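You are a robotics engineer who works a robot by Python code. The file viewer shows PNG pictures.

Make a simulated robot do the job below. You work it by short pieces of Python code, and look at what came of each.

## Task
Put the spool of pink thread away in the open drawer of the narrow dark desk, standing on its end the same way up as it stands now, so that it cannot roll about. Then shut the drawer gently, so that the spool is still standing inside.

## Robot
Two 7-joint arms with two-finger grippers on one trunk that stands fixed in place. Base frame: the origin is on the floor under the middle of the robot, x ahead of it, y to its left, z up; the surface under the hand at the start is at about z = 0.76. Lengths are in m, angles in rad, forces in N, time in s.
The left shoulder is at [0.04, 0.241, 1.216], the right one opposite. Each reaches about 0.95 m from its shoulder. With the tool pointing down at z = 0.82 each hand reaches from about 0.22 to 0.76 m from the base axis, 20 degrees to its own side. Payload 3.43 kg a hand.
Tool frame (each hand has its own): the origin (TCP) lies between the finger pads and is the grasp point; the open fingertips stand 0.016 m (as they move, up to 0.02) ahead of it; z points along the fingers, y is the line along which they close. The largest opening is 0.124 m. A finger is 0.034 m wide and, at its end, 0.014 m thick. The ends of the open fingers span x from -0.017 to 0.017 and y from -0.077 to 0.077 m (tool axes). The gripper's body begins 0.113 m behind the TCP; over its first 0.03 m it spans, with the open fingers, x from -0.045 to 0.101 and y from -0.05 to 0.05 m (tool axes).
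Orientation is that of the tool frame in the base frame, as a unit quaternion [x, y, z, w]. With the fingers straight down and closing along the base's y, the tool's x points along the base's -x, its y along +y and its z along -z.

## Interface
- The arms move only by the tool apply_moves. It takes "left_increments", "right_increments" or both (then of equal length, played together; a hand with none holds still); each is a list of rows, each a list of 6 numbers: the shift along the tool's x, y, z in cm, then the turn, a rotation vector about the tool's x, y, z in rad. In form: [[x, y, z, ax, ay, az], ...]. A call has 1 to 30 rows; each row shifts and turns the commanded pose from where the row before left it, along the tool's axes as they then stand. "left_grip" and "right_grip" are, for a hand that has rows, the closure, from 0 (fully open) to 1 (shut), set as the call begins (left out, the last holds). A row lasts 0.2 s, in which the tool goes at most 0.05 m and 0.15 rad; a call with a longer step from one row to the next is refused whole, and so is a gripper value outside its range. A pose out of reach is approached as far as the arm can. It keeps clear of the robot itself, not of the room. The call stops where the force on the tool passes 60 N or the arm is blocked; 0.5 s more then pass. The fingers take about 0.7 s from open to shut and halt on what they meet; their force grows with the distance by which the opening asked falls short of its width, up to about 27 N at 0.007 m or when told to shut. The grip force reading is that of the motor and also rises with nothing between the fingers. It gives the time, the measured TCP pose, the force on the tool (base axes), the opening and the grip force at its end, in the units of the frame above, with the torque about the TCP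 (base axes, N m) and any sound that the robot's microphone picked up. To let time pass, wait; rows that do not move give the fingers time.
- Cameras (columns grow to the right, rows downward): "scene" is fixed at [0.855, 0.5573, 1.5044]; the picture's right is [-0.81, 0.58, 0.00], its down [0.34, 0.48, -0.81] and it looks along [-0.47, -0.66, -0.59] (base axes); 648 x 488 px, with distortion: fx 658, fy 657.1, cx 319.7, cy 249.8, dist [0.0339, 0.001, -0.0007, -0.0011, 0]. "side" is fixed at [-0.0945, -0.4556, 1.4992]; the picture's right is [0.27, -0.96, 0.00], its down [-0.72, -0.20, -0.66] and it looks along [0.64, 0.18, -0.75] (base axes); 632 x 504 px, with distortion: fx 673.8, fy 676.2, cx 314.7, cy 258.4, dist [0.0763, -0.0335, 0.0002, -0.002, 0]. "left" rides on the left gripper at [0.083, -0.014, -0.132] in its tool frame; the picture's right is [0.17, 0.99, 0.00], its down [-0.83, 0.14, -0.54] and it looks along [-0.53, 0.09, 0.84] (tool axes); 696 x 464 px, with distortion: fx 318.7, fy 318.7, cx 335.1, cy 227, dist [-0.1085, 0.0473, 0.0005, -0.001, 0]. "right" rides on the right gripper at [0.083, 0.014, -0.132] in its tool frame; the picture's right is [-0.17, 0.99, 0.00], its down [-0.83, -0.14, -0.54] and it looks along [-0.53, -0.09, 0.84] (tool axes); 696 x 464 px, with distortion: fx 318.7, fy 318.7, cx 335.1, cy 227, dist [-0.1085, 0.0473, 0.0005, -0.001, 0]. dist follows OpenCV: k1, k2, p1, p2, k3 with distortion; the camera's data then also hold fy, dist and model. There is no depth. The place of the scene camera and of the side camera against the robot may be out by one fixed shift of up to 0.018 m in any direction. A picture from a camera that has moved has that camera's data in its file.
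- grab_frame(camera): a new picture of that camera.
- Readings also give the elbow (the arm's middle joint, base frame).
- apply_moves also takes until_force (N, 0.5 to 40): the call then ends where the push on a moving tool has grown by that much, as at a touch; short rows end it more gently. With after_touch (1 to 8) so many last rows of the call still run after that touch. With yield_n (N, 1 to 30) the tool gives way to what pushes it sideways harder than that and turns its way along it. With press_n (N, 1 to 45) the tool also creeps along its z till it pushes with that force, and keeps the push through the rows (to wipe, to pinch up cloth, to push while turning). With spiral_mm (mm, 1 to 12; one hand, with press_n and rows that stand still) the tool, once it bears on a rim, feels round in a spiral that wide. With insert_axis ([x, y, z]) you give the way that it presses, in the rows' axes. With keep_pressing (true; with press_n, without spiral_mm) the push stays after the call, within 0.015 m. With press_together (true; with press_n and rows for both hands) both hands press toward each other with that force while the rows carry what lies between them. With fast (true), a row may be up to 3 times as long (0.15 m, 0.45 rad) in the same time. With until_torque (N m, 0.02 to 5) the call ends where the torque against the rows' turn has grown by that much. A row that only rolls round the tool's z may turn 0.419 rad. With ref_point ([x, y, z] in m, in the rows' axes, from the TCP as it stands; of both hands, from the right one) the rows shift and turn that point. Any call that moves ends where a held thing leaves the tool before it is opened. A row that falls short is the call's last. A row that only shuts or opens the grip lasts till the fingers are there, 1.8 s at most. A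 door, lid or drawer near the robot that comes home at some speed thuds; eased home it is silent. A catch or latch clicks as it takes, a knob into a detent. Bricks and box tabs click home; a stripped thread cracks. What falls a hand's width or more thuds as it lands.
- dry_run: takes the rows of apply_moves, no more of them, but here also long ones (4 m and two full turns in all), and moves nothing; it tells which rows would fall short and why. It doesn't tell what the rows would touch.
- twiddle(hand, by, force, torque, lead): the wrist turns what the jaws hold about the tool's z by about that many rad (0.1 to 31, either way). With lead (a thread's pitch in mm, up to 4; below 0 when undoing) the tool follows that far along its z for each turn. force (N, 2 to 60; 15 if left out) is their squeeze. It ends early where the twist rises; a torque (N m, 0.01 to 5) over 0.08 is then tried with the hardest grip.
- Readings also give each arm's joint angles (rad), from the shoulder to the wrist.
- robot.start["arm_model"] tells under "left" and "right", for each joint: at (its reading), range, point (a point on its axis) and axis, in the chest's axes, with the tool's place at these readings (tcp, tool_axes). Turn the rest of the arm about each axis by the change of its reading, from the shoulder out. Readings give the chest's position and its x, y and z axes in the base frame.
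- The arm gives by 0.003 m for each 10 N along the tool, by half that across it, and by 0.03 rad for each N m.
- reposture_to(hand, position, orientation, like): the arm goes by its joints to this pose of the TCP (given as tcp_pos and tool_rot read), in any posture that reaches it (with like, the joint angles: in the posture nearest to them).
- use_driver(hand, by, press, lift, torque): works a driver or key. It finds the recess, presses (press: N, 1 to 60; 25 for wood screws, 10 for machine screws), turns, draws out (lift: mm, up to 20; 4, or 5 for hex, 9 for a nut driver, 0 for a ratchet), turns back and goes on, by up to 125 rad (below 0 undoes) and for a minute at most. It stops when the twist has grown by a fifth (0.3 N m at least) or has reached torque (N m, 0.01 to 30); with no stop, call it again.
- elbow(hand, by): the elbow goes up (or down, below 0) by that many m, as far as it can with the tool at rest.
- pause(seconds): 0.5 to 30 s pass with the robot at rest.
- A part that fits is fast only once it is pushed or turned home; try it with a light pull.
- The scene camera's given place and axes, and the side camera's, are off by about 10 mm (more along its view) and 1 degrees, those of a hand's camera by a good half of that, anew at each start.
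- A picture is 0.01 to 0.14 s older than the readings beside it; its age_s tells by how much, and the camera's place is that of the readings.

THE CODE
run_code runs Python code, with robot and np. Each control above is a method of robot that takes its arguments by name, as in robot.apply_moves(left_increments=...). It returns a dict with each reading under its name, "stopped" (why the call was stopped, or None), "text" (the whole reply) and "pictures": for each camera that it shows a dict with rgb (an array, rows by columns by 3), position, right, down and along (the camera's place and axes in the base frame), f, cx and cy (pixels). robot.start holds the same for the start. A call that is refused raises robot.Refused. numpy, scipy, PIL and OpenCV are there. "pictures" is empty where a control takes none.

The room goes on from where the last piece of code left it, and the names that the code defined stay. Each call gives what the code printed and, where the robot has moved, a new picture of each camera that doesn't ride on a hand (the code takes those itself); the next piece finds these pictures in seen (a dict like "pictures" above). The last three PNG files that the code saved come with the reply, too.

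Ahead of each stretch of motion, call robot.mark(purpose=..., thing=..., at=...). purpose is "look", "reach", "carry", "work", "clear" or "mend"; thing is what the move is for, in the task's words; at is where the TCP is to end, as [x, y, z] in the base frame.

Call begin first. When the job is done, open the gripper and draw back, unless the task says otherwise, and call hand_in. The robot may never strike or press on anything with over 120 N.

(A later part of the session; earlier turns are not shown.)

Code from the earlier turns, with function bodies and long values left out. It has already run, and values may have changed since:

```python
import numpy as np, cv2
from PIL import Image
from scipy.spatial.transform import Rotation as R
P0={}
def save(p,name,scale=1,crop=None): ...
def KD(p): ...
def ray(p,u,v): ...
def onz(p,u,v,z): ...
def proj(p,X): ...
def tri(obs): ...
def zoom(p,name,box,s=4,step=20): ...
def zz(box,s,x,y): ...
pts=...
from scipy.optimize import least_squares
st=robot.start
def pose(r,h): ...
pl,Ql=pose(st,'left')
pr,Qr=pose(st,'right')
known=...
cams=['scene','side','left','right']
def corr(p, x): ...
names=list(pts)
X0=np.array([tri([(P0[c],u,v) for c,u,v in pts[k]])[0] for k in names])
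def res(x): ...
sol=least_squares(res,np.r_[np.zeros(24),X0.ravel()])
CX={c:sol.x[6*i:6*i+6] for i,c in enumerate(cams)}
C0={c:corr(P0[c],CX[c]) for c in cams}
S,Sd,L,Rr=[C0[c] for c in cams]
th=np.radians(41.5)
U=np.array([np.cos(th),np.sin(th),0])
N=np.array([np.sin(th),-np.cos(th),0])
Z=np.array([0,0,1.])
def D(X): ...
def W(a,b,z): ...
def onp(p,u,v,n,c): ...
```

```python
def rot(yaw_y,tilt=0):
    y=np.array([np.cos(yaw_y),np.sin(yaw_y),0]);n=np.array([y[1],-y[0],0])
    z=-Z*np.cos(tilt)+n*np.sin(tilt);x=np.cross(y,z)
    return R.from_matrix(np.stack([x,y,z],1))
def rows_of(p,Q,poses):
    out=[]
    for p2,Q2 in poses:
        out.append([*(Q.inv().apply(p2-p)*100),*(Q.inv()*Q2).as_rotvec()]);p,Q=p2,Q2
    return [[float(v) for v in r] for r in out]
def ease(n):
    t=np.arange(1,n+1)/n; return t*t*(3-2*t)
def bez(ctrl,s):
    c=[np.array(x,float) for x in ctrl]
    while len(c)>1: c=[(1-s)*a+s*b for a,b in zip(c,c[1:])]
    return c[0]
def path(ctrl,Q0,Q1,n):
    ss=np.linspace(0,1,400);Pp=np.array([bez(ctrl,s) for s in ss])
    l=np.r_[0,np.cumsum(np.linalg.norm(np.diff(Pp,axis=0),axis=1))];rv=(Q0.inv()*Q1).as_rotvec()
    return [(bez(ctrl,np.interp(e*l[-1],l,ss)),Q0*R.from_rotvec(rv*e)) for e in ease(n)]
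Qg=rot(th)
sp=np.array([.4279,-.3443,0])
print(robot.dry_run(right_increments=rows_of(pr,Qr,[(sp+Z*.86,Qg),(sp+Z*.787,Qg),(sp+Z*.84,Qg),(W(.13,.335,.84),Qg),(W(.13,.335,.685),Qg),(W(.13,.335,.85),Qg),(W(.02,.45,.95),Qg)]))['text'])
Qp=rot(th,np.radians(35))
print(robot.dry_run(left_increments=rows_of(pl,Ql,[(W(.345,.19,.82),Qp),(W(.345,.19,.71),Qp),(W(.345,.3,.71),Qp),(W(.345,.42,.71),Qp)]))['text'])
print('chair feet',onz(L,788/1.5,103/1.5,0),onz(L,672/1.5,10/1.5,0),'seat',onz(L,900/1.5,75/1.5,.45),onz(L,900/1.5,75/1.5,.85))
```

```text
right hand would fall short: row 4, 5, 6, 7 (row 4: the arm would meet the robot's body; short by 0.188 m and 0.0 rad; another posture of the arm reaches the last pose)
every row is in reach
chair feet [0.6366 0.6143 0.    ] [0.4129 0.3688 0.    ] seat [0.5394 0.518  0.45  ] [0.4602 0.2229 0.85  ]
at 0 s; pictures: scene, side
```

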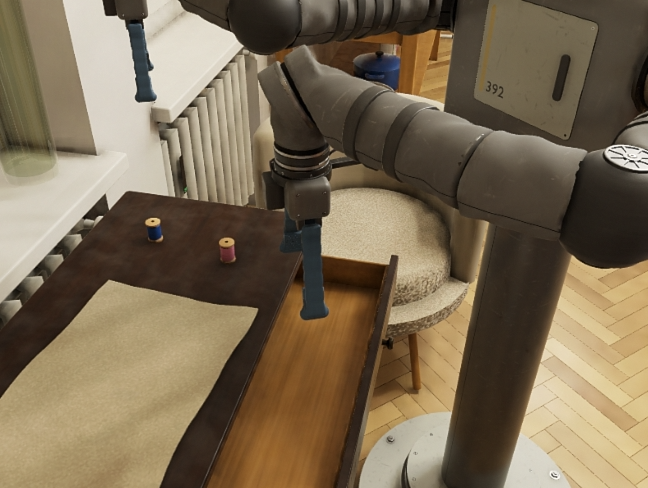

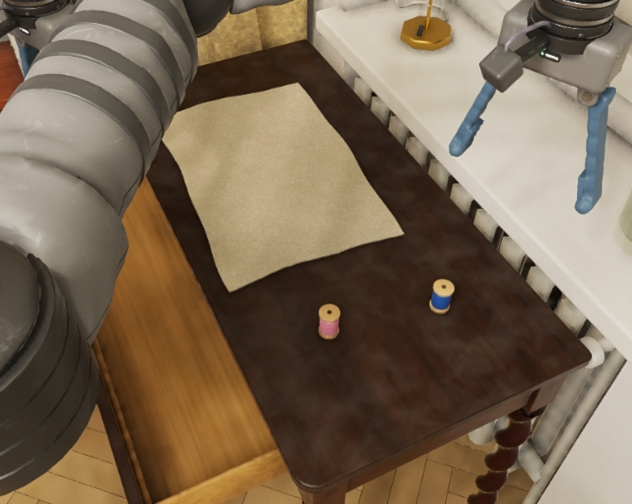

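```python
AM=st['arm_model'];CH=np.array(st['chest position'])
def fk(h,q):
    m=AM[h];Rm=np.eye(3);t=np.zeros(3);P=[]
    for i in range(7):
        pt=np.array(m['point'][i]);ax=np.array(m['axis'][i]);ax=ax/np.linalg.norm(ax)
        P.append(Rm@pt+t+CH)
        Ri=R.from_rotvec(ax*(q[i]-m['at'][i])).as_matrix()
        t=t+Rm@(pt-Ri@pt);Rm=Rm@Ri
    return Rm@np.array(m['tcp'])+t+CH,R.from_matrix(Rm@np.array(m['tool_axes']).T),np.array(P)
qr0=np.array(st['right_joint angles']);ql0=np.array(st['left_joint angles'])
print(fk('right',qr0)[0],fk('right',qr0)[1].as_quat())
def ik(h,p,Q,q0,q3=None):
    lo,hi=np.array(AM[h]['range']).T
    def f(q):
        a,b,_=fk(h,q);r=np.r_[a-p,.3*(b*Q.inv()).as_rotvec(),1e-4*(q-q0)]
        return r if q3 is None else np.r_[r,.1*(q[2]-q3)]
    s=least_squares(f,np.clip(q0,lo+1e-3,hi-1e-3),bounds=(lo,hi));return s.x,np.linalg.norm(s.fun[:6])
for nm,p in [('pre',sp+Z*.87),('over',W(.13,.335,.83)),('place',W(.13,.335,.69))]:
    print(nm);q=qr0.copy()
    for q3 in np.arange(1.4,-1.7,-.3):
        q,e=ik('right',p,Qg,q,q3);print(q.round(2),round(e,4),fk('right',q)[2][3].round(2))
    q=qr0.copy()
    for q3 in [1.7,2.0,2.3,2.5]:
        q,e=ik('right',p,Qg,q,q3);print(q.round(2),round(e,4),fk('right',q)[2][3].round(2))
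```

```text
[ 0.4661 -0.5299  1.0664] [0.1913 0.9815 0.0003 0.0001]
pre
[ 0.8  -0.4   0.96  1.94  0.9   2.86  1.52] 0.0468 [ 0.3  -0.12  0.99]
[ 0.71 -0.4   0.85  1.96  0.97  2.86  1.6 ] 0.0382 [ 0.28 -0.12  0.97]
[ 0.63 -0.4   0.75  1.99  1.02  2.86  1.68] 0.034 [ 0.26 -0.12  0.95]
[ 0.55 -0.4   0.66  2.02  1.06  2.86  1.75] 0.0353 [ 0.24 -0.12  0.94]
[ 0.49 -0.4   0.58  2.06  1.09  2.86  1.81] 0.0408 [ 0.23 -0.11  0.93]
[ 0.44 -0.4   0.52  2.08  1.11  2.86  1.86] 0.0483 [ 0.21 -0.11  0.92]
[ 0.4  -0.4   0.45  2.11  1.11  2.86  1.91] 0.0569 [ 0.2  -0.11  0.91]
[ 0.32 -0.35  0.36  2.12  1.2   2.86  2.01] 0.071 [ 0.18 -0.13  0.9 ]
[ 0.38  0.69 -0.23  1.92  2.68  2.86  3.  ] 0.0568 [ 0.17 -0.47  0.96]
[ 0.45  0.72 -0.31  1.87  2.72  2.86  3.  ] 0.0683 [ 0.19 -0.48  0.97]
[ 0.54  0.75 -0.41  1.8   2.79  2.86  3.  ] 0.083 [ 0.21 -0.48  0.99]
[ 1.87 -0.4   2.24  1.99  1.17  1.23  2.18] 0.0375 [ 0.38 -0.12  1.3 ]
[ 1.95 -0.4   2.34  2.02  1.19  1.08  2.25] 0.0212 [ 0.37 -0.12  1.32]
[ 2.01 -0.4   2.43  2.05  1.2   0.96  2.31] 0.0073 [ 0.36 -0.12  1.34]
[ 2.06 -0.37  2.5   2.06  1.2   0.86  2.36] 0.0 [ 0.36 -0.13  1.36]
over
[ 1.95 -0.4   2.57  2.37  1.53  1.16  1.79] 0.1259 [ 0.37 -0.11  1.32]
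[ 1.95 -0.4   2.57  2.37  1.53  1.16  1.79] 0.1259 [ 0.37 -0.11  1.32]
[ 1.95 -0.4   2.57  2.37  1.53  1.16  1.79] 0.1259 [ 0.37 -0.11  1.32]
[ 1.95 -0.4   2.57  2.37  1.53  1.16  1.79] 0.1259 [ 0.37 -0.11  1.32]
[ 1.92 -0.4   2.51  2.37  1.5   1.25  1.74] 0.1357 [ 0.37 -0.12  1.31]
[ 1.82 -0.4   2.37  2.38  1.42  1.46  1.6 ] 0.1582 [ 0.38 -0.12  1.28]
[-0.21 -0.4  -0.17  2.4   1.29  2.86  2.45] 0.0444 [ 0.   -0.09  0.88]
[-0.22 -0.4  -0.22  2.41  1.26  2.86  2.47] 0.0484 [-0.   -0.09  0.88]
[-0.24 -0.4  -0.27  2.41  1.22  2.86  2.49] 0.0544 [-0.01 -0.09  0.88]
[-0.26 -0.4  -0.32  2.42  1.18  2.86  2.51] 0.0619 [-0.02 -0.09  0.89]
[-0.28 -0.35 -0.38  2.43  1.18  2.86  2.58] 0.0723 [-0.02 -0.1   0.88]
[ 1.95 -0.4   2.57  2.37  1.53  1.16  1.79] 0.1259 [ 0.37 -0.11  1.32]
[ 1.95 -0.4   2.57  2.37  1.53  1.16  1.79] 0.1259 [ 0.37 -0.11  1.32]
[ 1.95 -0.4   2.57  2.37  1.53  1.16  1.79] 0.1259 [ 0.37 -0.11  1.32]
[ 1.95 -0.4   2.57  2.37  1.53  1.16  1.79] 0.1259 [ 0.37 -0.11  1.32]
place
[ 1.53 -0.4   2.57  1.98  1.74  1.09  1.91] 0.1189 [ 0.38 -0.11  1.18]
[ 1.53 -0.4   2.57  1.98  1.74  1.09  1.91] 0.1189 [ 0.38 -0.11  1.18]
[ 1.53 -0.4   2.57  1.98  1.74  1.09  1.91] 0.1189 [ 0.38 -0.11  1.18]
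[ 1.53 -0.4   2.57  1.98  1.74  1.09  1.91] 0.1189 [ 0.38 -0.11  1.18]
[ 1.52 -0.4   2.55  1.97  1.72  1.11  1.91] 0.1223 [ 0.38 -0.11  1.17]
[ 1.43 -0.4   2.42  1.92  1.63  1.29  1.91] 0.1456 [ 0.38 -0.12  1.15]
[-0.17 -0.09 -0.19  2.1   1.91  2.63  3.  ] 0.0172 [ 0.01 -0.2   0.85]
[-0.1   0.06 -0.33  2.1   1.85  2.86  3.  ] 0.0322 [ 0.03 -0.25  0.85]
[-0.09  0.06 -0.36  2.1   1.83  2.86  3.  ] 0.0362 [ 0.04 -0.25  0.85]
[-0.09  0.07 -0.38  2.1   1.81  2.86  3.  ] 0.0417 [ 0.04 -0.25  0.85]
[-0.09  0.07 -0.41  2.1   1.79  2.86  3.  ] 0.048 [ 0.04 -0.25  0.85]
[ 1.53 -0.4   2.57  1.98  1.74  1.09  1.91] 0.1189 [ 0.38 -0.11  1.18]
[ 1.53 -0.4   2.57  1.98  1.74  1.09  1.91] 0.1189 [ 0.38 -0.11  1.18]
[ 1.53 -0.4   2.57  1.98  1.74  1.09  1.91] 0.1189 [ 0.38 -0.11  1.18]
[ 1.53 -0.4   2.57  1.98  1.74  1.09  1.91] 0.1189 [ 0.38 -0.11  1.18]
at 0 s; pictures: none, as the robot has not moved
```

```python
rng=np.random.default_rng(0);lo,hi=np.array(AM['right']['range']).T
def allik(p,Q,q3,n=10):
    out=[]
    for _ in range(n):
        q0=rng.uniform(lo,hi);q0[2]=q3;q0[3]=2.0
        q,e=ik('right',p,Q,q0,q3)
        if e<1e-3 and not any(np.abs(q-o).max()<.05 for o in out): out.append(q)
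    return out
import time;t0=time.time()
for nm,p in [('pre',sp+Z*.88),('over',W(.13,.335,.82))]:
    print(nm)
    for q3 in [-2.4,-2,-1.6,-1.2,-.8,-.4,0,2.5]:
        for q in allik(p,Qg,q3,8): print(q.round(2),fk('right',q)[2][3].round(2),np.abs(q-qr0).max().round(2))
print(time.time()-t0)
```

```text
pre
[ 2.02  1.09 -2.4   2.07 -1.96  1.3  -1.76] [ 0.22 -0.56  1.28] 3.79
[ 1.7   1.19 -2.    2.07 -2.12  1.52 -1.85] [ 0.2  -0.57  1.22] 3.39
[ 1.7   1.19 -2.    2.07  1.91 -1.52  2.18] [ 0.2  -0.57  1.22] 3.71
[ 1.36  1.22 -1.6   2.07  1.91 -1.69  2.23] [ 0.19 -0.57  1.18] 3.89
[ 1.36  1.22 -1.6   2.07 -2.26  1.69 -1.94] [ 0.19 -0.57  1.18] 3.21
[ 1.03  1.2  -1.2   2.07 -2.4   1.87 -2.05] [ 0.18 -0.57  1.14] 3.32
[ 1.03  1.2  -1.2   2.07  1.93 -1.87  2.28] [ 0.18 -0.57  1.14] 4.06
[ 0.71  1.11 -0.8   2.07  1.97 -2.1   2.36] [ 0.18 -0.56  1.09] 4.29
[ 0.44  0.91 -0.4   2.07  2.11 -2.55  2.55] [ 0.17 -0.52  1.02] 4.74
[ 2.09 -0.38  2.5   2.07 -1.52 -0.86 -0.31] [ 0.36 -0.12  1.37] 3.06
[ 2.09 -0.38  2.5   2.07  1.16  0.86  2.38] [ 0.36 -0.12  1.37] 1.33
over
[ 1.81  0.59 -2.4   2.36  1.49 -1.11  2.96] [ 0.35 -0.43  1.27] 3.79
[ 1.81  0.59 -2.4   2.36 -2.26  1.11 -0.79] [ 0.35 -0.43  1.27] 3.79
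[ 1.46  0.79 -2.    2.36  1.59 -1.52  2.94] [ 0.32 -0.48  1.17] 3.72
[ 1.46  0.79 -2.    2.36 -2.44  1.52 -1.09] [ 0.32 -0.48  1.17] 3.39
[ 1.1   0.85 -1.6   2.36  1.67 -1.85  2.96] [ 0.28 -0.5   1.09] 4.04
[ 1.1   0.84 -1.6   2.36 -2.65  1.85 -1.35] [ 0.28 -0.49  1.09] 3.36
[ 0.74  0.81 -1.2   2.36  1.76 -2.18  3.  ] [ 0.23 -0.49  1.02] 4.38
[ 0.39  0.63 -0.8   2.36  2.77  2.74 -2.31] [ 0.18 -0.44  0.94] 3.58
3.43347430229187
at 0 s; pictures: none, as the robot has not moved
```

```python
for t in [0,10,15,20,25,30]:
    Qt=rot(th,np.radians(t));zt=Qt.apply([0,0,1])
    g=sp+Z*.789
    seq=[(g-zt*.085,Qt),(g,Qt),(g+Z*.05,Qt),(W(.2,.345,.83),Qt),(W(.25,.345,.69),Qt),(W(.27,.31,.80),Qt),(W(.345,.19,.8),Qp),(W(.345,.19,.71),Qp),(W(.345,.42,.71),Qp)]
    print(t,robot.dry_run(left_increments=rows_of(pl,Ql,seq))['text'])
    q,e=ik('left',g,Qt,ql0);print('   ',q.round(2),round(e,4),fk('left',q)[2][[3,5]].round(2).tolist())
```

```text
0 left hand would fall short: row 1, 2, 3, 4 (row 1: the arm would meet the other arm; short by 0.222 m and 0.262 rad; another posture of the arm reaches the last pose)
    [ 1.12 -0.4  -1.57  1.01  1.59 -1.62  1.07] 0.0715 [[0.33, 0.07, 1.07], [0.41, -0.25, 1.04]]
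10 left hand would fall short: row 1, 2, 3, 4 (row 1: the arm would meet the other arm; short by 0.208 m and 0.279 rad; another posture of the arm reaches the last pose)
    [ 1.08 -0.4  -1.57  1.05  1.42 -1.53  1.08] 0.0436 [[0.33, 0.07, 1.06], [0.39, -0.26, 1.03]]
15 left hand would fall short: row 1, 2, 3, 4 (row 1: the arm would meet the other arm; short by 0.199 m and 0.297 rad; another posture of the arm reaches the last pose)
    [ 1.06 -0.4  -1.57  1.07  1.32 -1.48  1.09] 0.0301 [[0.32, 0.07, 1.06], [0.38, -0.26, 1.02]]
20 left hand would fall short: row 1, 2, 3, 4 (row 1: the arm would meet the other arm; short by 0.189 m and 0.314 rad; another posture of the arm reaches the last pose)
    [ 1.03 -0.4  -1.57  1.08  1.22 -1.44  1.11] 0.0171 [[0.32, 0.07, 1.05], [0.37, -0.26, 1.02]]
25 left hand would fall short: row 2, 3 (row 2: the arm would meet the robot's body; short by 0.027 m and 0.0 rad; another posture of the arm reaches the last pose)
    [ 1.   -0.4  -1.57  1.1   1.11 -1.41  1.13] 0.0046 [[0.31, 0.07, 1.04], [0.36, -0.26, 1.01]]
30 left hand would fall short: row 2 (row 2: the arm would meet the robot's body; short by 0.007 m and 0.0 rad; another posture of the arm reaches the last pose)
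    [ 1.18 -0.4  -1.82  1.16  1.16 -1.18  1.29] 0.0 [[0.34, 0.07, 1.08], [0.35, -0.25, 1.0]]
at 0 s; pictures: scene, side
```

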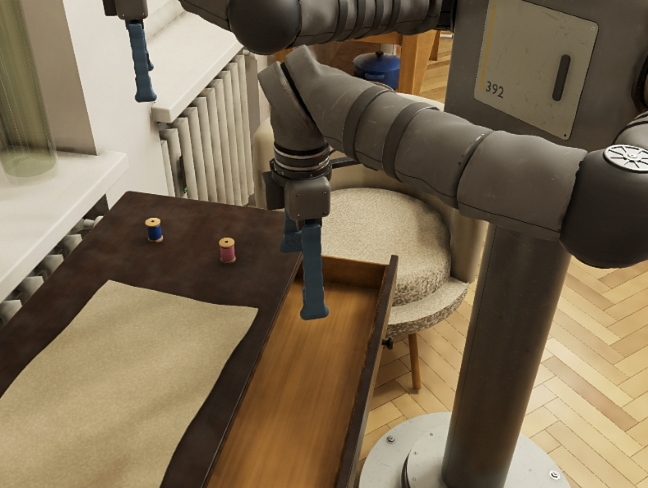

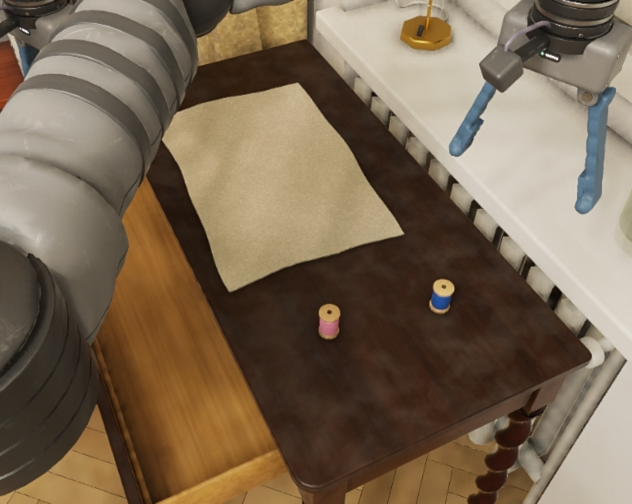

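```python
print(proj(S,P0['left']['position']),proj(Sd,P0['right']['position']),proj(Sd,P0['left']['position']))
for yw in [30,15,0,-15,-30]:
  for t in [25,30,35]:
    Qt=rot(np.radians(yw),np.radians(t));zt=Qt.apply([0,0,1])
    g=sp+Z*.789+np.array([0,-.01,0])
    seq=[(g-zt*.085,Qt),(g,Qt),(g+Z*.04-N*.01,Qt),(W(.2,.345,.83),Qt),(W(.25,.345,.69),Qt)]
    q,e=ik('left',g,Qt,ql0)
    print(yw,t,robot.dry_run(left_increments=rows_of(pl,Ql,seq))['text'][:130],q.round(2),round(e,4))
zoom(Sd,'a.png',(460,0,632,130),6)
zoom(S,'b.png',(240,100,440,260),5)
```

```text
[[365.7218 167.6704]] [[504.8099  85.2797]] [[-20.6828  57.8161]]
30 25 left hand would fall short: row 2 (row 2: the arm would meet the robot's body; short by 0.03 m and 0.0 rad; another posture of the [ 1.02 -0.4  -1.57  1.06  1.19 -1.31  0.85] 0.0051
30 30 every row is in reach [ 1.19 -0.39 -1.82  1.12  1.24 -1.05  0.97] 0.0
30 35 every row is in reach [ 1.17 -0.34 -1.84  1.2   1.09 -0.99  1.05] 0.0
15 25 left hand would fall short: row 2 (row 2: the arm would meet the robot's body; short by 0.011 m and 0.0 rad; another posture of th [ 1.05 -0.4  -1.57  0.99  1.35 -1.23  0.46] 0.001
15 30 every row is in reach [ 1.16 -0.35 -1.76  1.08  1.39 -1.    0.52] 0.0
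15 35 every row is in reach [ 1.15 -0.3  -1.77  1.15  1.28 -0.89  0.55] 0.0
0 25 left hand would fall short: row 2 (row 2: the arm would meet the robot's body; short by 0.021 m and 0.0 rad; another posture of th [ 1.08 -0.4  -1.57  0.92  1.53 -1.2   0.08] 0.0041
0 30 every row is in reach [ 1.12 -0.36 -1.65  0.97  1.57 -1.04  0.04] 0.0
0 35 every row is in reach [ 1.09 -0.3  -1.64  1.03  1.52 -0.95  0.  ] 0.0
-15 25 left hand would fall short: row 2, 3 (row 2: the arm would meet the robot's body; short by 0.041 m and 0.0 rad; another posture of [ 1.1  -0.4  -1.57  0.86  1.71 -1.22 -0.28] 0.0138
-15 30 left hand would fall short: row 2 (row 2: joint 2 at its end (1 is at the shoulder); short by 0.011 m and 0.0 rad; another posture [ 1.1  -0.4  -1.57  0.82  1.77 -1.15 -0.39] 0.0032
-15 35 every row is in reach [ 1.04 -0.37 -1.5   0.83  1.75 -1.12 -0.47] 0.0
-30 25 left hand would fall short: row 1, 2, 3 (row 1: the arm would meet the robot's body; short by 0.02 m and 0.105 rad; another postur [ 1.12 -0.4  -1.57  0.82  1.85 -1.28 -0.59] 0.0287
-30 30 left hand would fall short: row 2, 3 (row 2: joint 2 at its end (1 is at the shoulder); short by 0.064 m and 0.0 rad; another post [ 1.11 -0.4  -1.57  0.77  1.94 -1.24 -0.69] 0.0217
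-30 35 left hand would fall short: row 2, 3 (row 2: joint 2 at its end (1 is at the shoulder); short by 0.043 m and 0.0 rad; another post [ 1.1  -0.4  -1.57  0.71  2.03 -1.2  -0.81] 0.0162
at 0 s; pictures: scene, side, a.png, b.png
```

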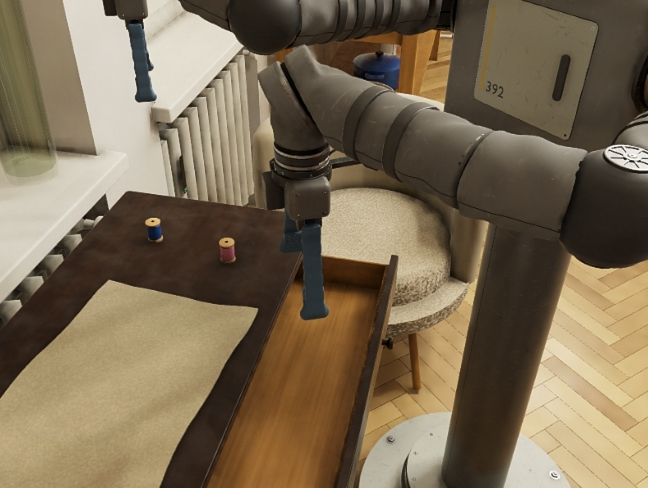

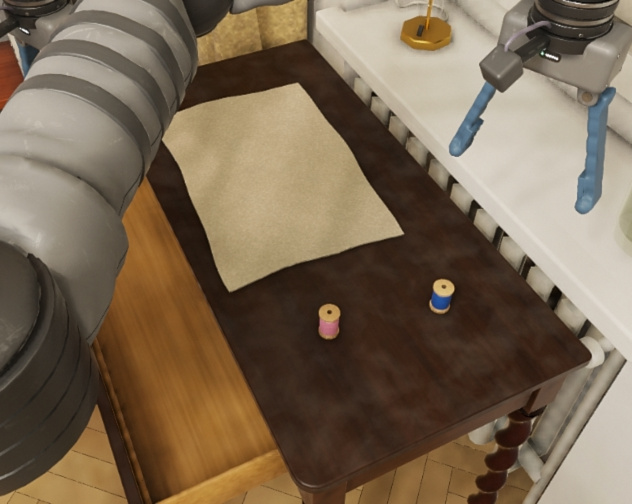

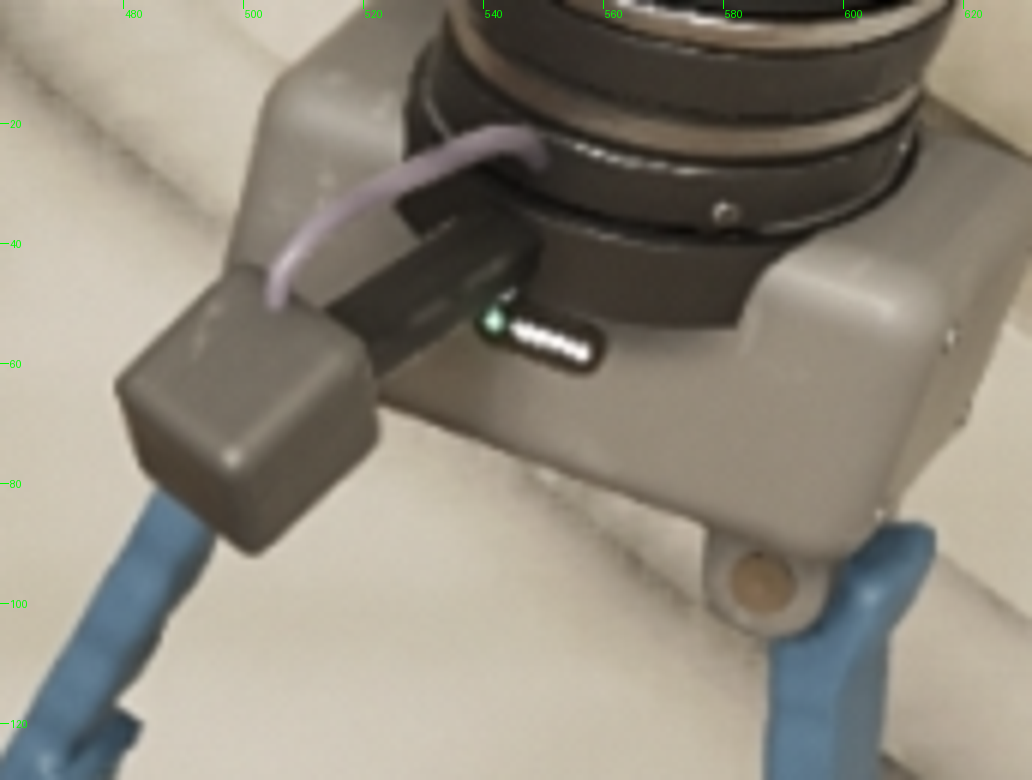

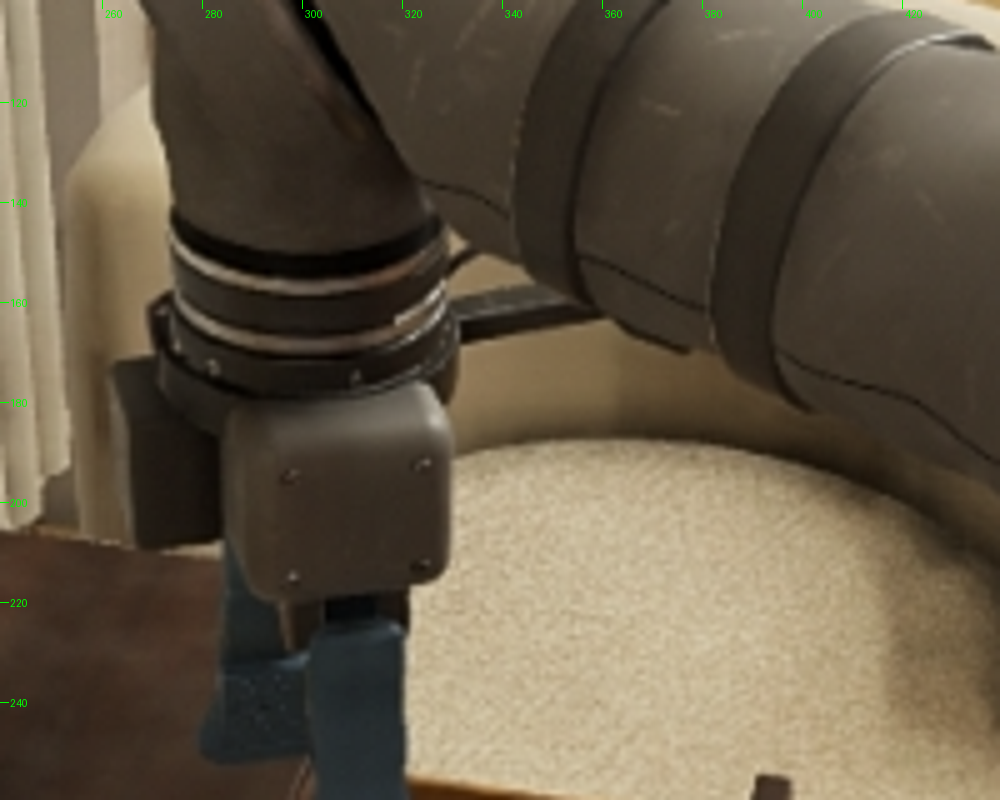

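```python
Qt=rot(np.radians(22),np.radians(30));zt=Qt.apply([0,0,1])
g=sp+Z*.790
pre=g-zt*.075
ps=path([pl,(pl+pre)/2+np.array([0,0,-.015]),pre],Ql,Qt,14)
rows=rows_of(pl,Ql,ps)
print(np.abs(np.linalg.norm(np.array(rows)[:,:3],axis=1)).max(),np.linalg.norm(np.array(rows)[:,3:],axis=1).max())
d=robot.dry_run(left_increments=rows)['text'];print(d)
def rep(r):
    print(r['stopped'],'t',r['t']);
    for k in ['left_tcp_pos','left_tool_rot','left_force','left_wrist_torque','left_gripper_width','left_grasp_force','left_joint angles','left_elbow']: print(k,r[k])
    print('desk coords',D(np.array(r['left_tcp_pos'])))
if d.startswith('every'):
    robot.mark(purpose='reach',thing='spool of pink thread',at=g.tolist())
    r=robot.apply_moves(left_increments=rows,left_grip=.45);print(r['text'])
    L1=robot.grab_frame(camera='left')['pictures']['left'];save(L1,'a.png',2)
```

```text
3.7404792951913675 0.10111067663988516
every row is in reach
t: 3.4
left_tcp_pos: [0.4139, -0.3108, 0.855]
left_tool_rot: [0.54, 0.801, -0.146, 0.214]
left_force: [-0.1, -0.7, 0.8]
left_wrist_torque: [0.02, 0.0, 0.02]
left_gripper_width: 0.0681
left_grasp_force: 0.0
left_joint angles: [1.098, -0.202, -1.52, 1.44, 1.26, -1.386, 0.857]
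left_elbow: [0.3542, 0.14, 1.0573]
right_tcp_pos: [0.4652, -0.5277, 1.0662]
right_tool_rot: [0.192, 0.981, 0.001, 0.0]
right_force: [0.7, -0.1, -0.3]
right_wrist_torque: [-0.01, -0.01, 0.02]
right_gripper_width: 0.1238
right_grasp_force: 0.1
right_joint angles: [1.639, -0.176, 1.388, 1.642, 0.716, 2.194, 1.274]
right_elbow: [0.4066, -0.2059, 1.2464]
left joints allow a turn about the tool's z of: [4.014, -2.269]
chest position: [0.0006, -0.0005, 1.2161]
chest axes: [[1.0, 0.0, 0.0], [0.0, 1.0, 0.0], [0.0, 0.0, 1.0]]
at 3 s; pictures: scene, side, a.png
```

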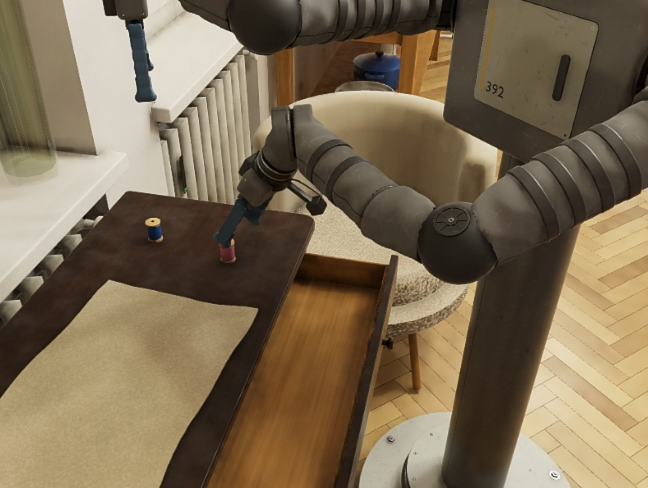

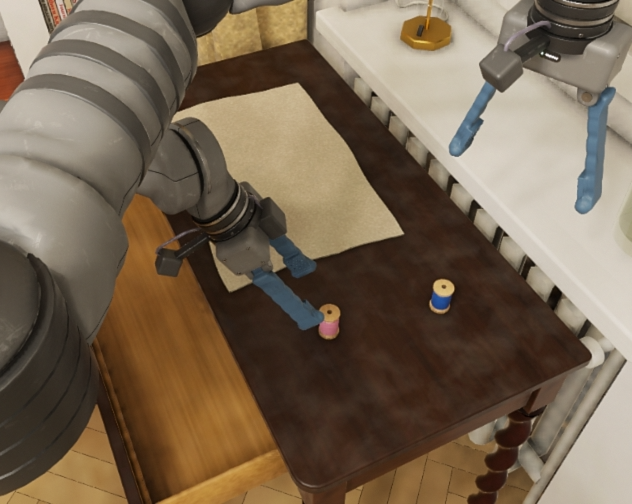

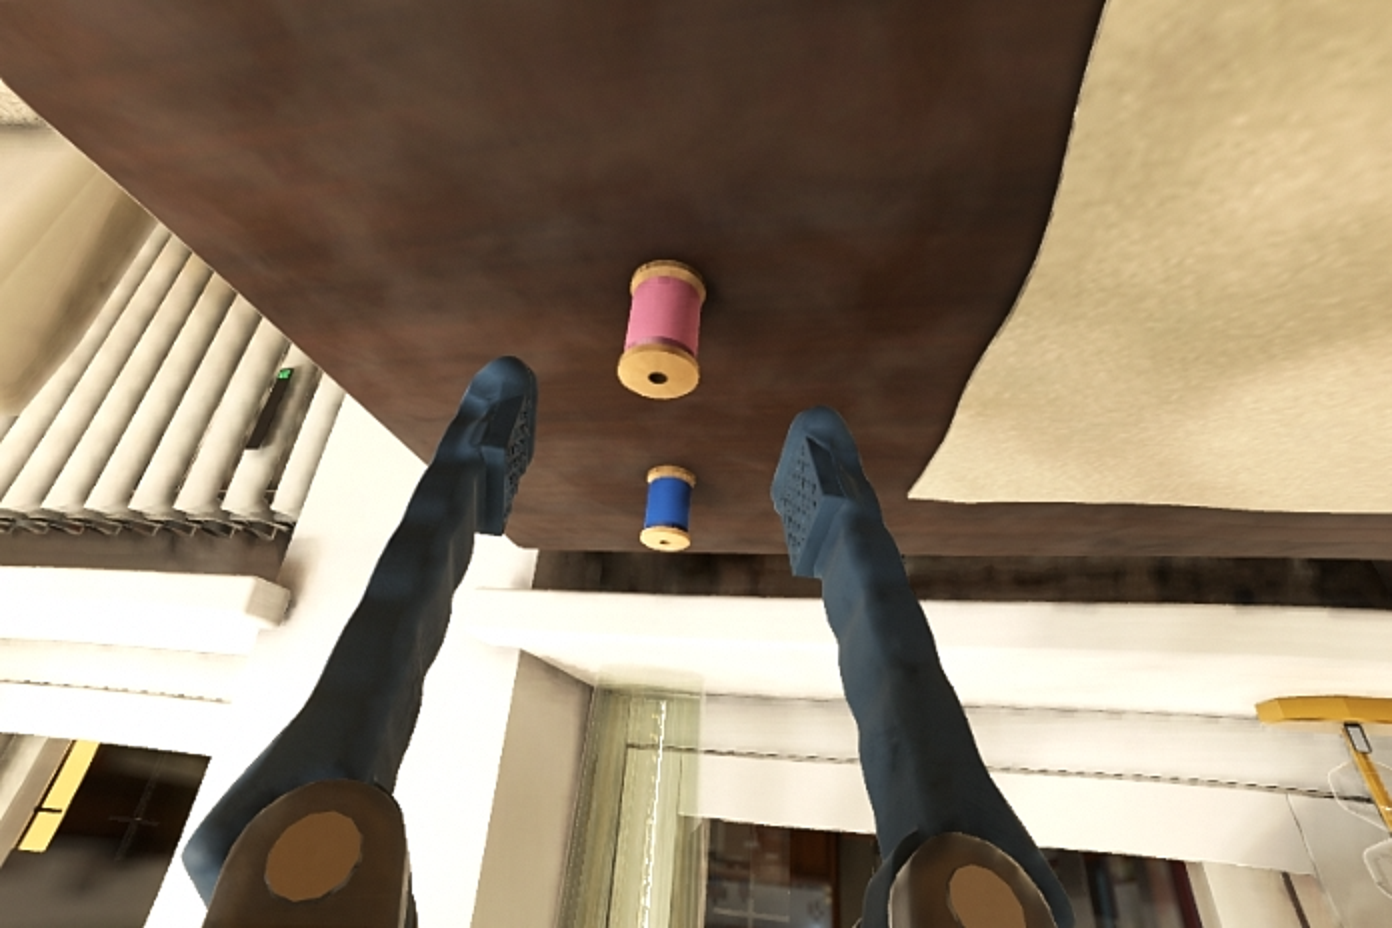

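```python
P0['L1']=L1
pts['pink'].append(('L1',658/2-.5,378/2-.5));pts['blue'].append(('L1',665/2-.5,542/2-.5));pts['c2'].append(('L1',907/2-.5,497/2-.5))
print('pred',proj(corr(L1,CX['left']),sol.x[24:].reshape(-1,3)[[0,1,3]]),[pts[k][-1] for k in('pink','blue','c2')])
owner={'scene':0,'side':1,'left':2,'right':3,'L1':2}
def res(x):
    C={c:corr(P0[c],x[6*i:6*i+6]) for c,i in owner.items()}
    X=x[24:].reshape(-1,3);r=[]
    for k,Xk in zip(names,X):
        for c,u,v in pts[k]: r+=list((proj(C[c],Xk)[0]-[u,v])/(2 if k[0]=='d' else 1.2 if c[0]=='L' else .6))
    for c,Xk,u,v in known: r+=list((proj(C[c],Xk)[0]-[u,v])/1.5)
    for i,c in enumerate(cams):
        s=1 if i<2 else .55
        r+=list(x[6*i:6*i+3]/(np.array([.006,.006,.009])*s))+list(x[6*i+3:6*i+6]/(.011*s))
    zs=[X[names.index(k)][2] for k in['c1','c2','c3','d1','d2']]
    r+=list((np.array(zs)-np.mean(zs))/.002)+[(np.mean(zs)-.76)/.005]
    return np.array(r)
sol=least_squares(res,sol.x);print(sol.cost);CX={c:sol.x[6*i:6*i+6] for i,c in enumerate(cams)};print(CX)
XX=dict(zip(names,sol.x[24:].reshape(-1,3)));print(XX)
from PIL import ImageDraw
def overlay(p,name,box,s,curves):
    im=Image.fromarray(p['rgb']).crop(box);im=im.resize((im.width*s,im.height*s),Image.BICUBIC);d=ImageDraw.Draw(im)
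    for c in curves:
        uv=(proj(p,np.array(c))-box[:2]+.5)*s
        for x,y in uv: d.ellipse([x-1.5,y-1.5,x+1.5,y+1.5],fill=(0,255,0))
    im.save(name)
def circ(c,z,r=.0145): return [[c[0]+r*np.cos(a),c[1]+r*np.sin(a),z] for a in np.linspace(0,6.28,30)]
p,Q=pose(r,'left')
overlay(corr(L1,CX['left']),'a.png',(220,110,450,300),5,[circ(XX['pink'],XX['pink'][2]),circ(XX['pink'],.761),[p+Q.apply([x,y,0]) for x in(-.015,0,.015) for y in(-.034,0,.034)]])
```

```text
pred [[334.7382 185.9575]
 [335.7915 270.537 ]
 [457.3853 247.6286]] [('L1', 328.5, 188.5), ('L1', 332.0, 270.5), ('L1', 453.0, 248.0)]
11.098821456931724
{'scene': array([-0.0008,  0.0015, -0.0043,  0.0017,  0.0003, -0.0029]), 'side': array([ 0.0015, -0.004 , -0.0107,  0.0032,  0.0135, -0.003 ]), 'left': array([ 0.0014, -0.0022, -0.007 ,  0.0031,  0.0016, -0.0015]), 'right': array([ 0.0049, -0.0005, -0.0046,  0.0003,  0.0089, -0.0002])}
{'pink': array([ 0.4259, -0.344 ,  0.8042]), 'blue': array([ 0.5091, -0.4829,  0.8045]), 'c1': array([ 0.4521, -0.192 ,  0.7623]), 'c2': array([ 0.6307, -0.4115,  0.7643]), 'c3': array([ 0.9712, -0.1441,  0.7626]), 'd1': array([ 0.4821, -0.6875,  0.7618]), 'd2': array([ 1.1293, -0.1173,  0.7614])}
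at 3 s; pictures: a.png
```

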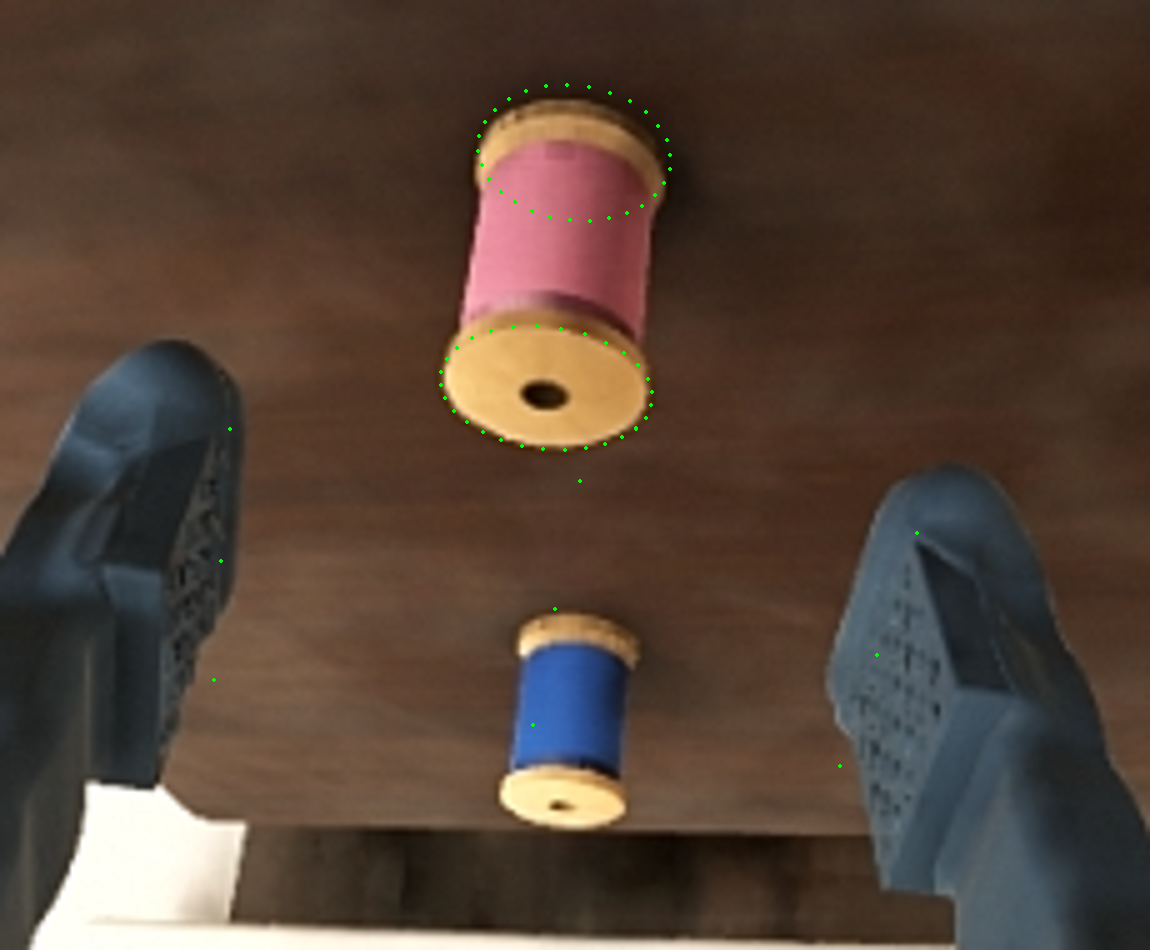

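```python
g=np.array([.4259,-.3440,.791])
p,Q=pose(r,'left')
rows=rows_of(p,Q,path([p,g],Q,Qt,7))
d=robot.dry_run(left_increments=rows)['text'];print(d)
if d.startswith('every'):
    robot.mark(purpose='reach',thing='spool of pink thread',at=g.tolist())
    r=robot.apply_moves(left_increments=rows);rep(r)
    L2=robot.grab_frame(camera='left')['pictures']['left'];zoom(L2,'a.png',(200,100,470,330),4)
    if r['stopped'] is None and np.linalg.norm(np.array(r['left_tcp_pos'])-g)<.003 and np.linalg.norm(r['left_force'])<4:
        r=robot.apply_moves(left_increments=[[0]*6],left_grip=.84);rep(r)
        L3=robot.grab_frame(camera='left')['pictures']['left'];zoom(L3,'b.png',(200,100,470,330),4)
```

```text
every row is in reach
None t 5.1
left_tcp_pos [0.426, -0.3426, 0.7913]
left_tool_rot [0.541, 0.8, -0.142, 0.216]
left_force [-1.3, -0.6, -0.3]
left_wrist_torque [-0.03, 0.01, 0.01]
left_gripper_width 0.0681
left_grasp_force 0.0
left_joint angles [1.005, -0.312, -1.564, 1.169, 1.157, -1.215, 0.691]
left_elbow [0.3262, 0.0982, 1.0345]
desk coords [0.092  0.5389 0.7913]
None t 6.3
left_tcp_pos [0.4259, -0.3426, 0.7912]
left_tool_rot [0.541, 0.8, -0.142, 0.216]
left_force [0.6, -0.4, -1.1]
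left_wrist_torque [0.0, -0.03, 0.02]
left_gripper_width 0.0201
left_grasp_force 0.1
left_joint angles [1.004, -0.312, -1.564, 1.169, 1.155, -1.215, 0.693]
left_elbow [0.3262, 0.0982, 1.0345]
desk coords [0.092  0.5388 0.7912]
at 6 s; pictures: scene, side, a.png, b.png
```

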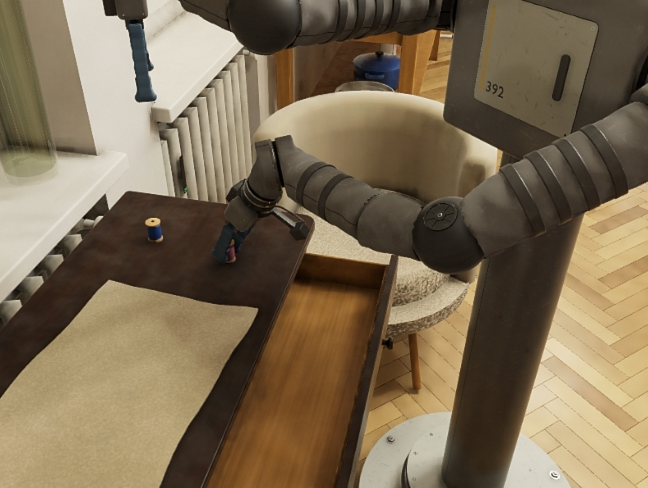

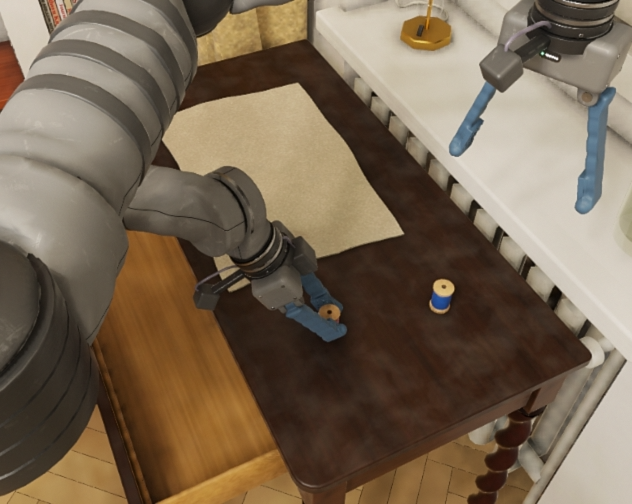

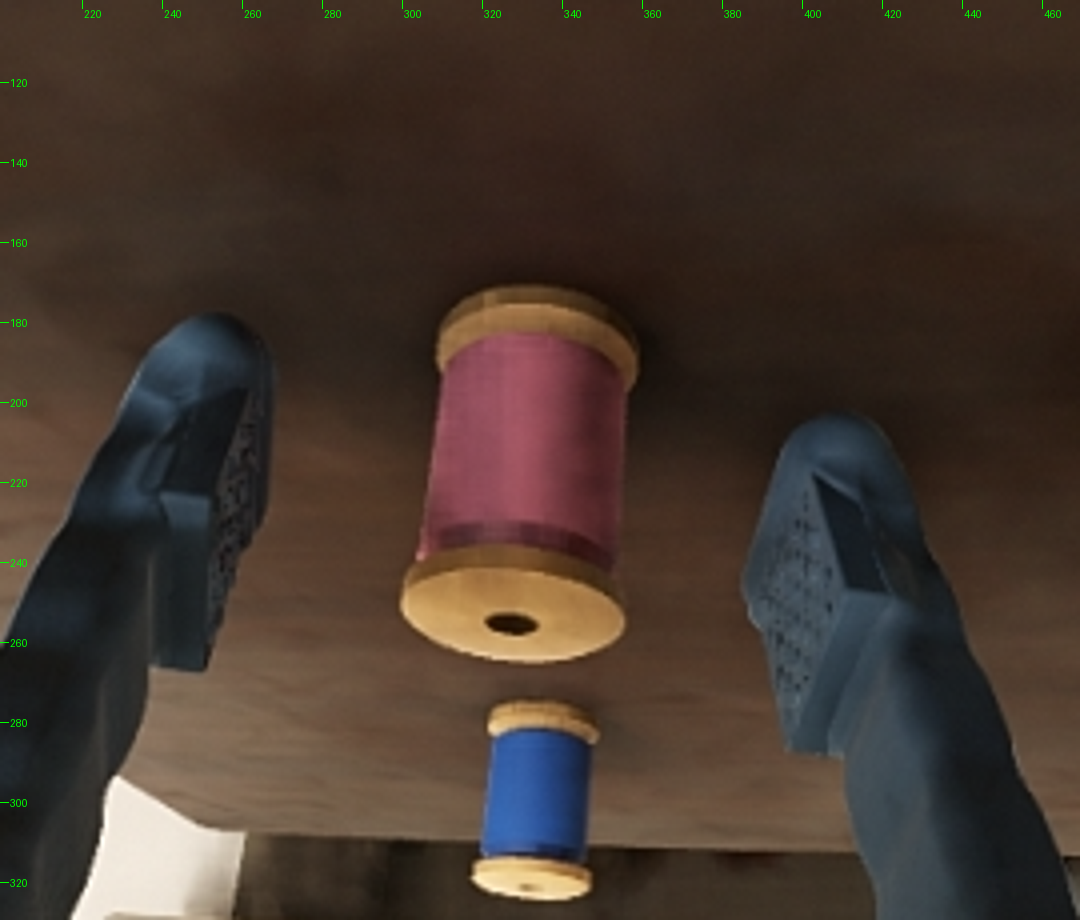

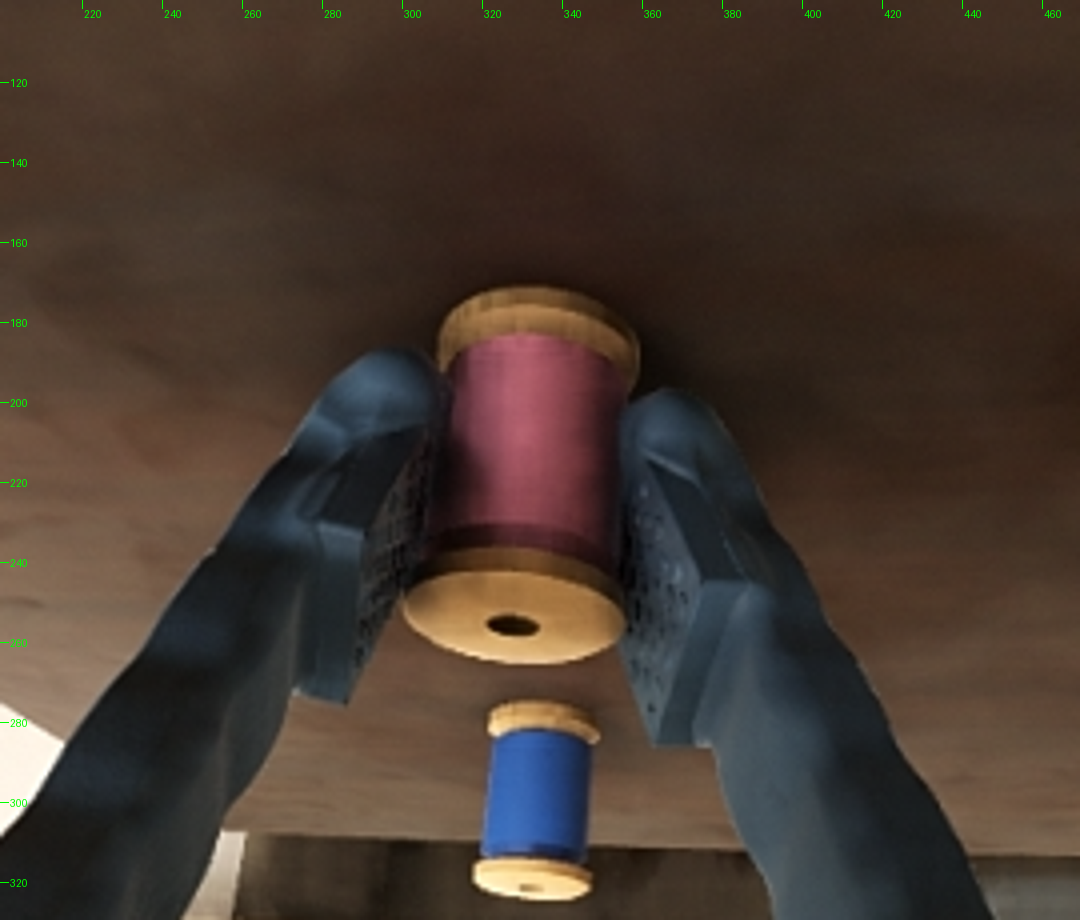

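```python
r=robot.apply_moves(left_increments=[[0]*6],left_grip=.90);rep(r)
L3=robot.grab_frame(camera='left')['pictures']['left'];zoom(L3,'b.png',(200,100,470,330),4)
zoom(robot.grab_frame(camera='side')['pictures']['side'],'a.png',(270,270,380,360),8)
```

```text
None t 7.0
left_tcp_pos [0.4259, -0.3425, 0.7912]
left_tool_rot [0.541, 0.8, -0.142, 0.216]
left_force [-0.3, -0.7, -0.3]
left_wrist_torque [0.02, 0.01, -0.01]
left_gripper_width 0.0168
left_grasp_force 16.4
left_joint angles [1.004, -0.312, -1.564, 1.169, 1.155, -1.215, 0.691]
left_elbow [0.3262, 0.0982, 1.0345]
desk coords [0.092  0.5387 0.7912]
at 7 s; pictures: scene, side, b.png, a.png
```

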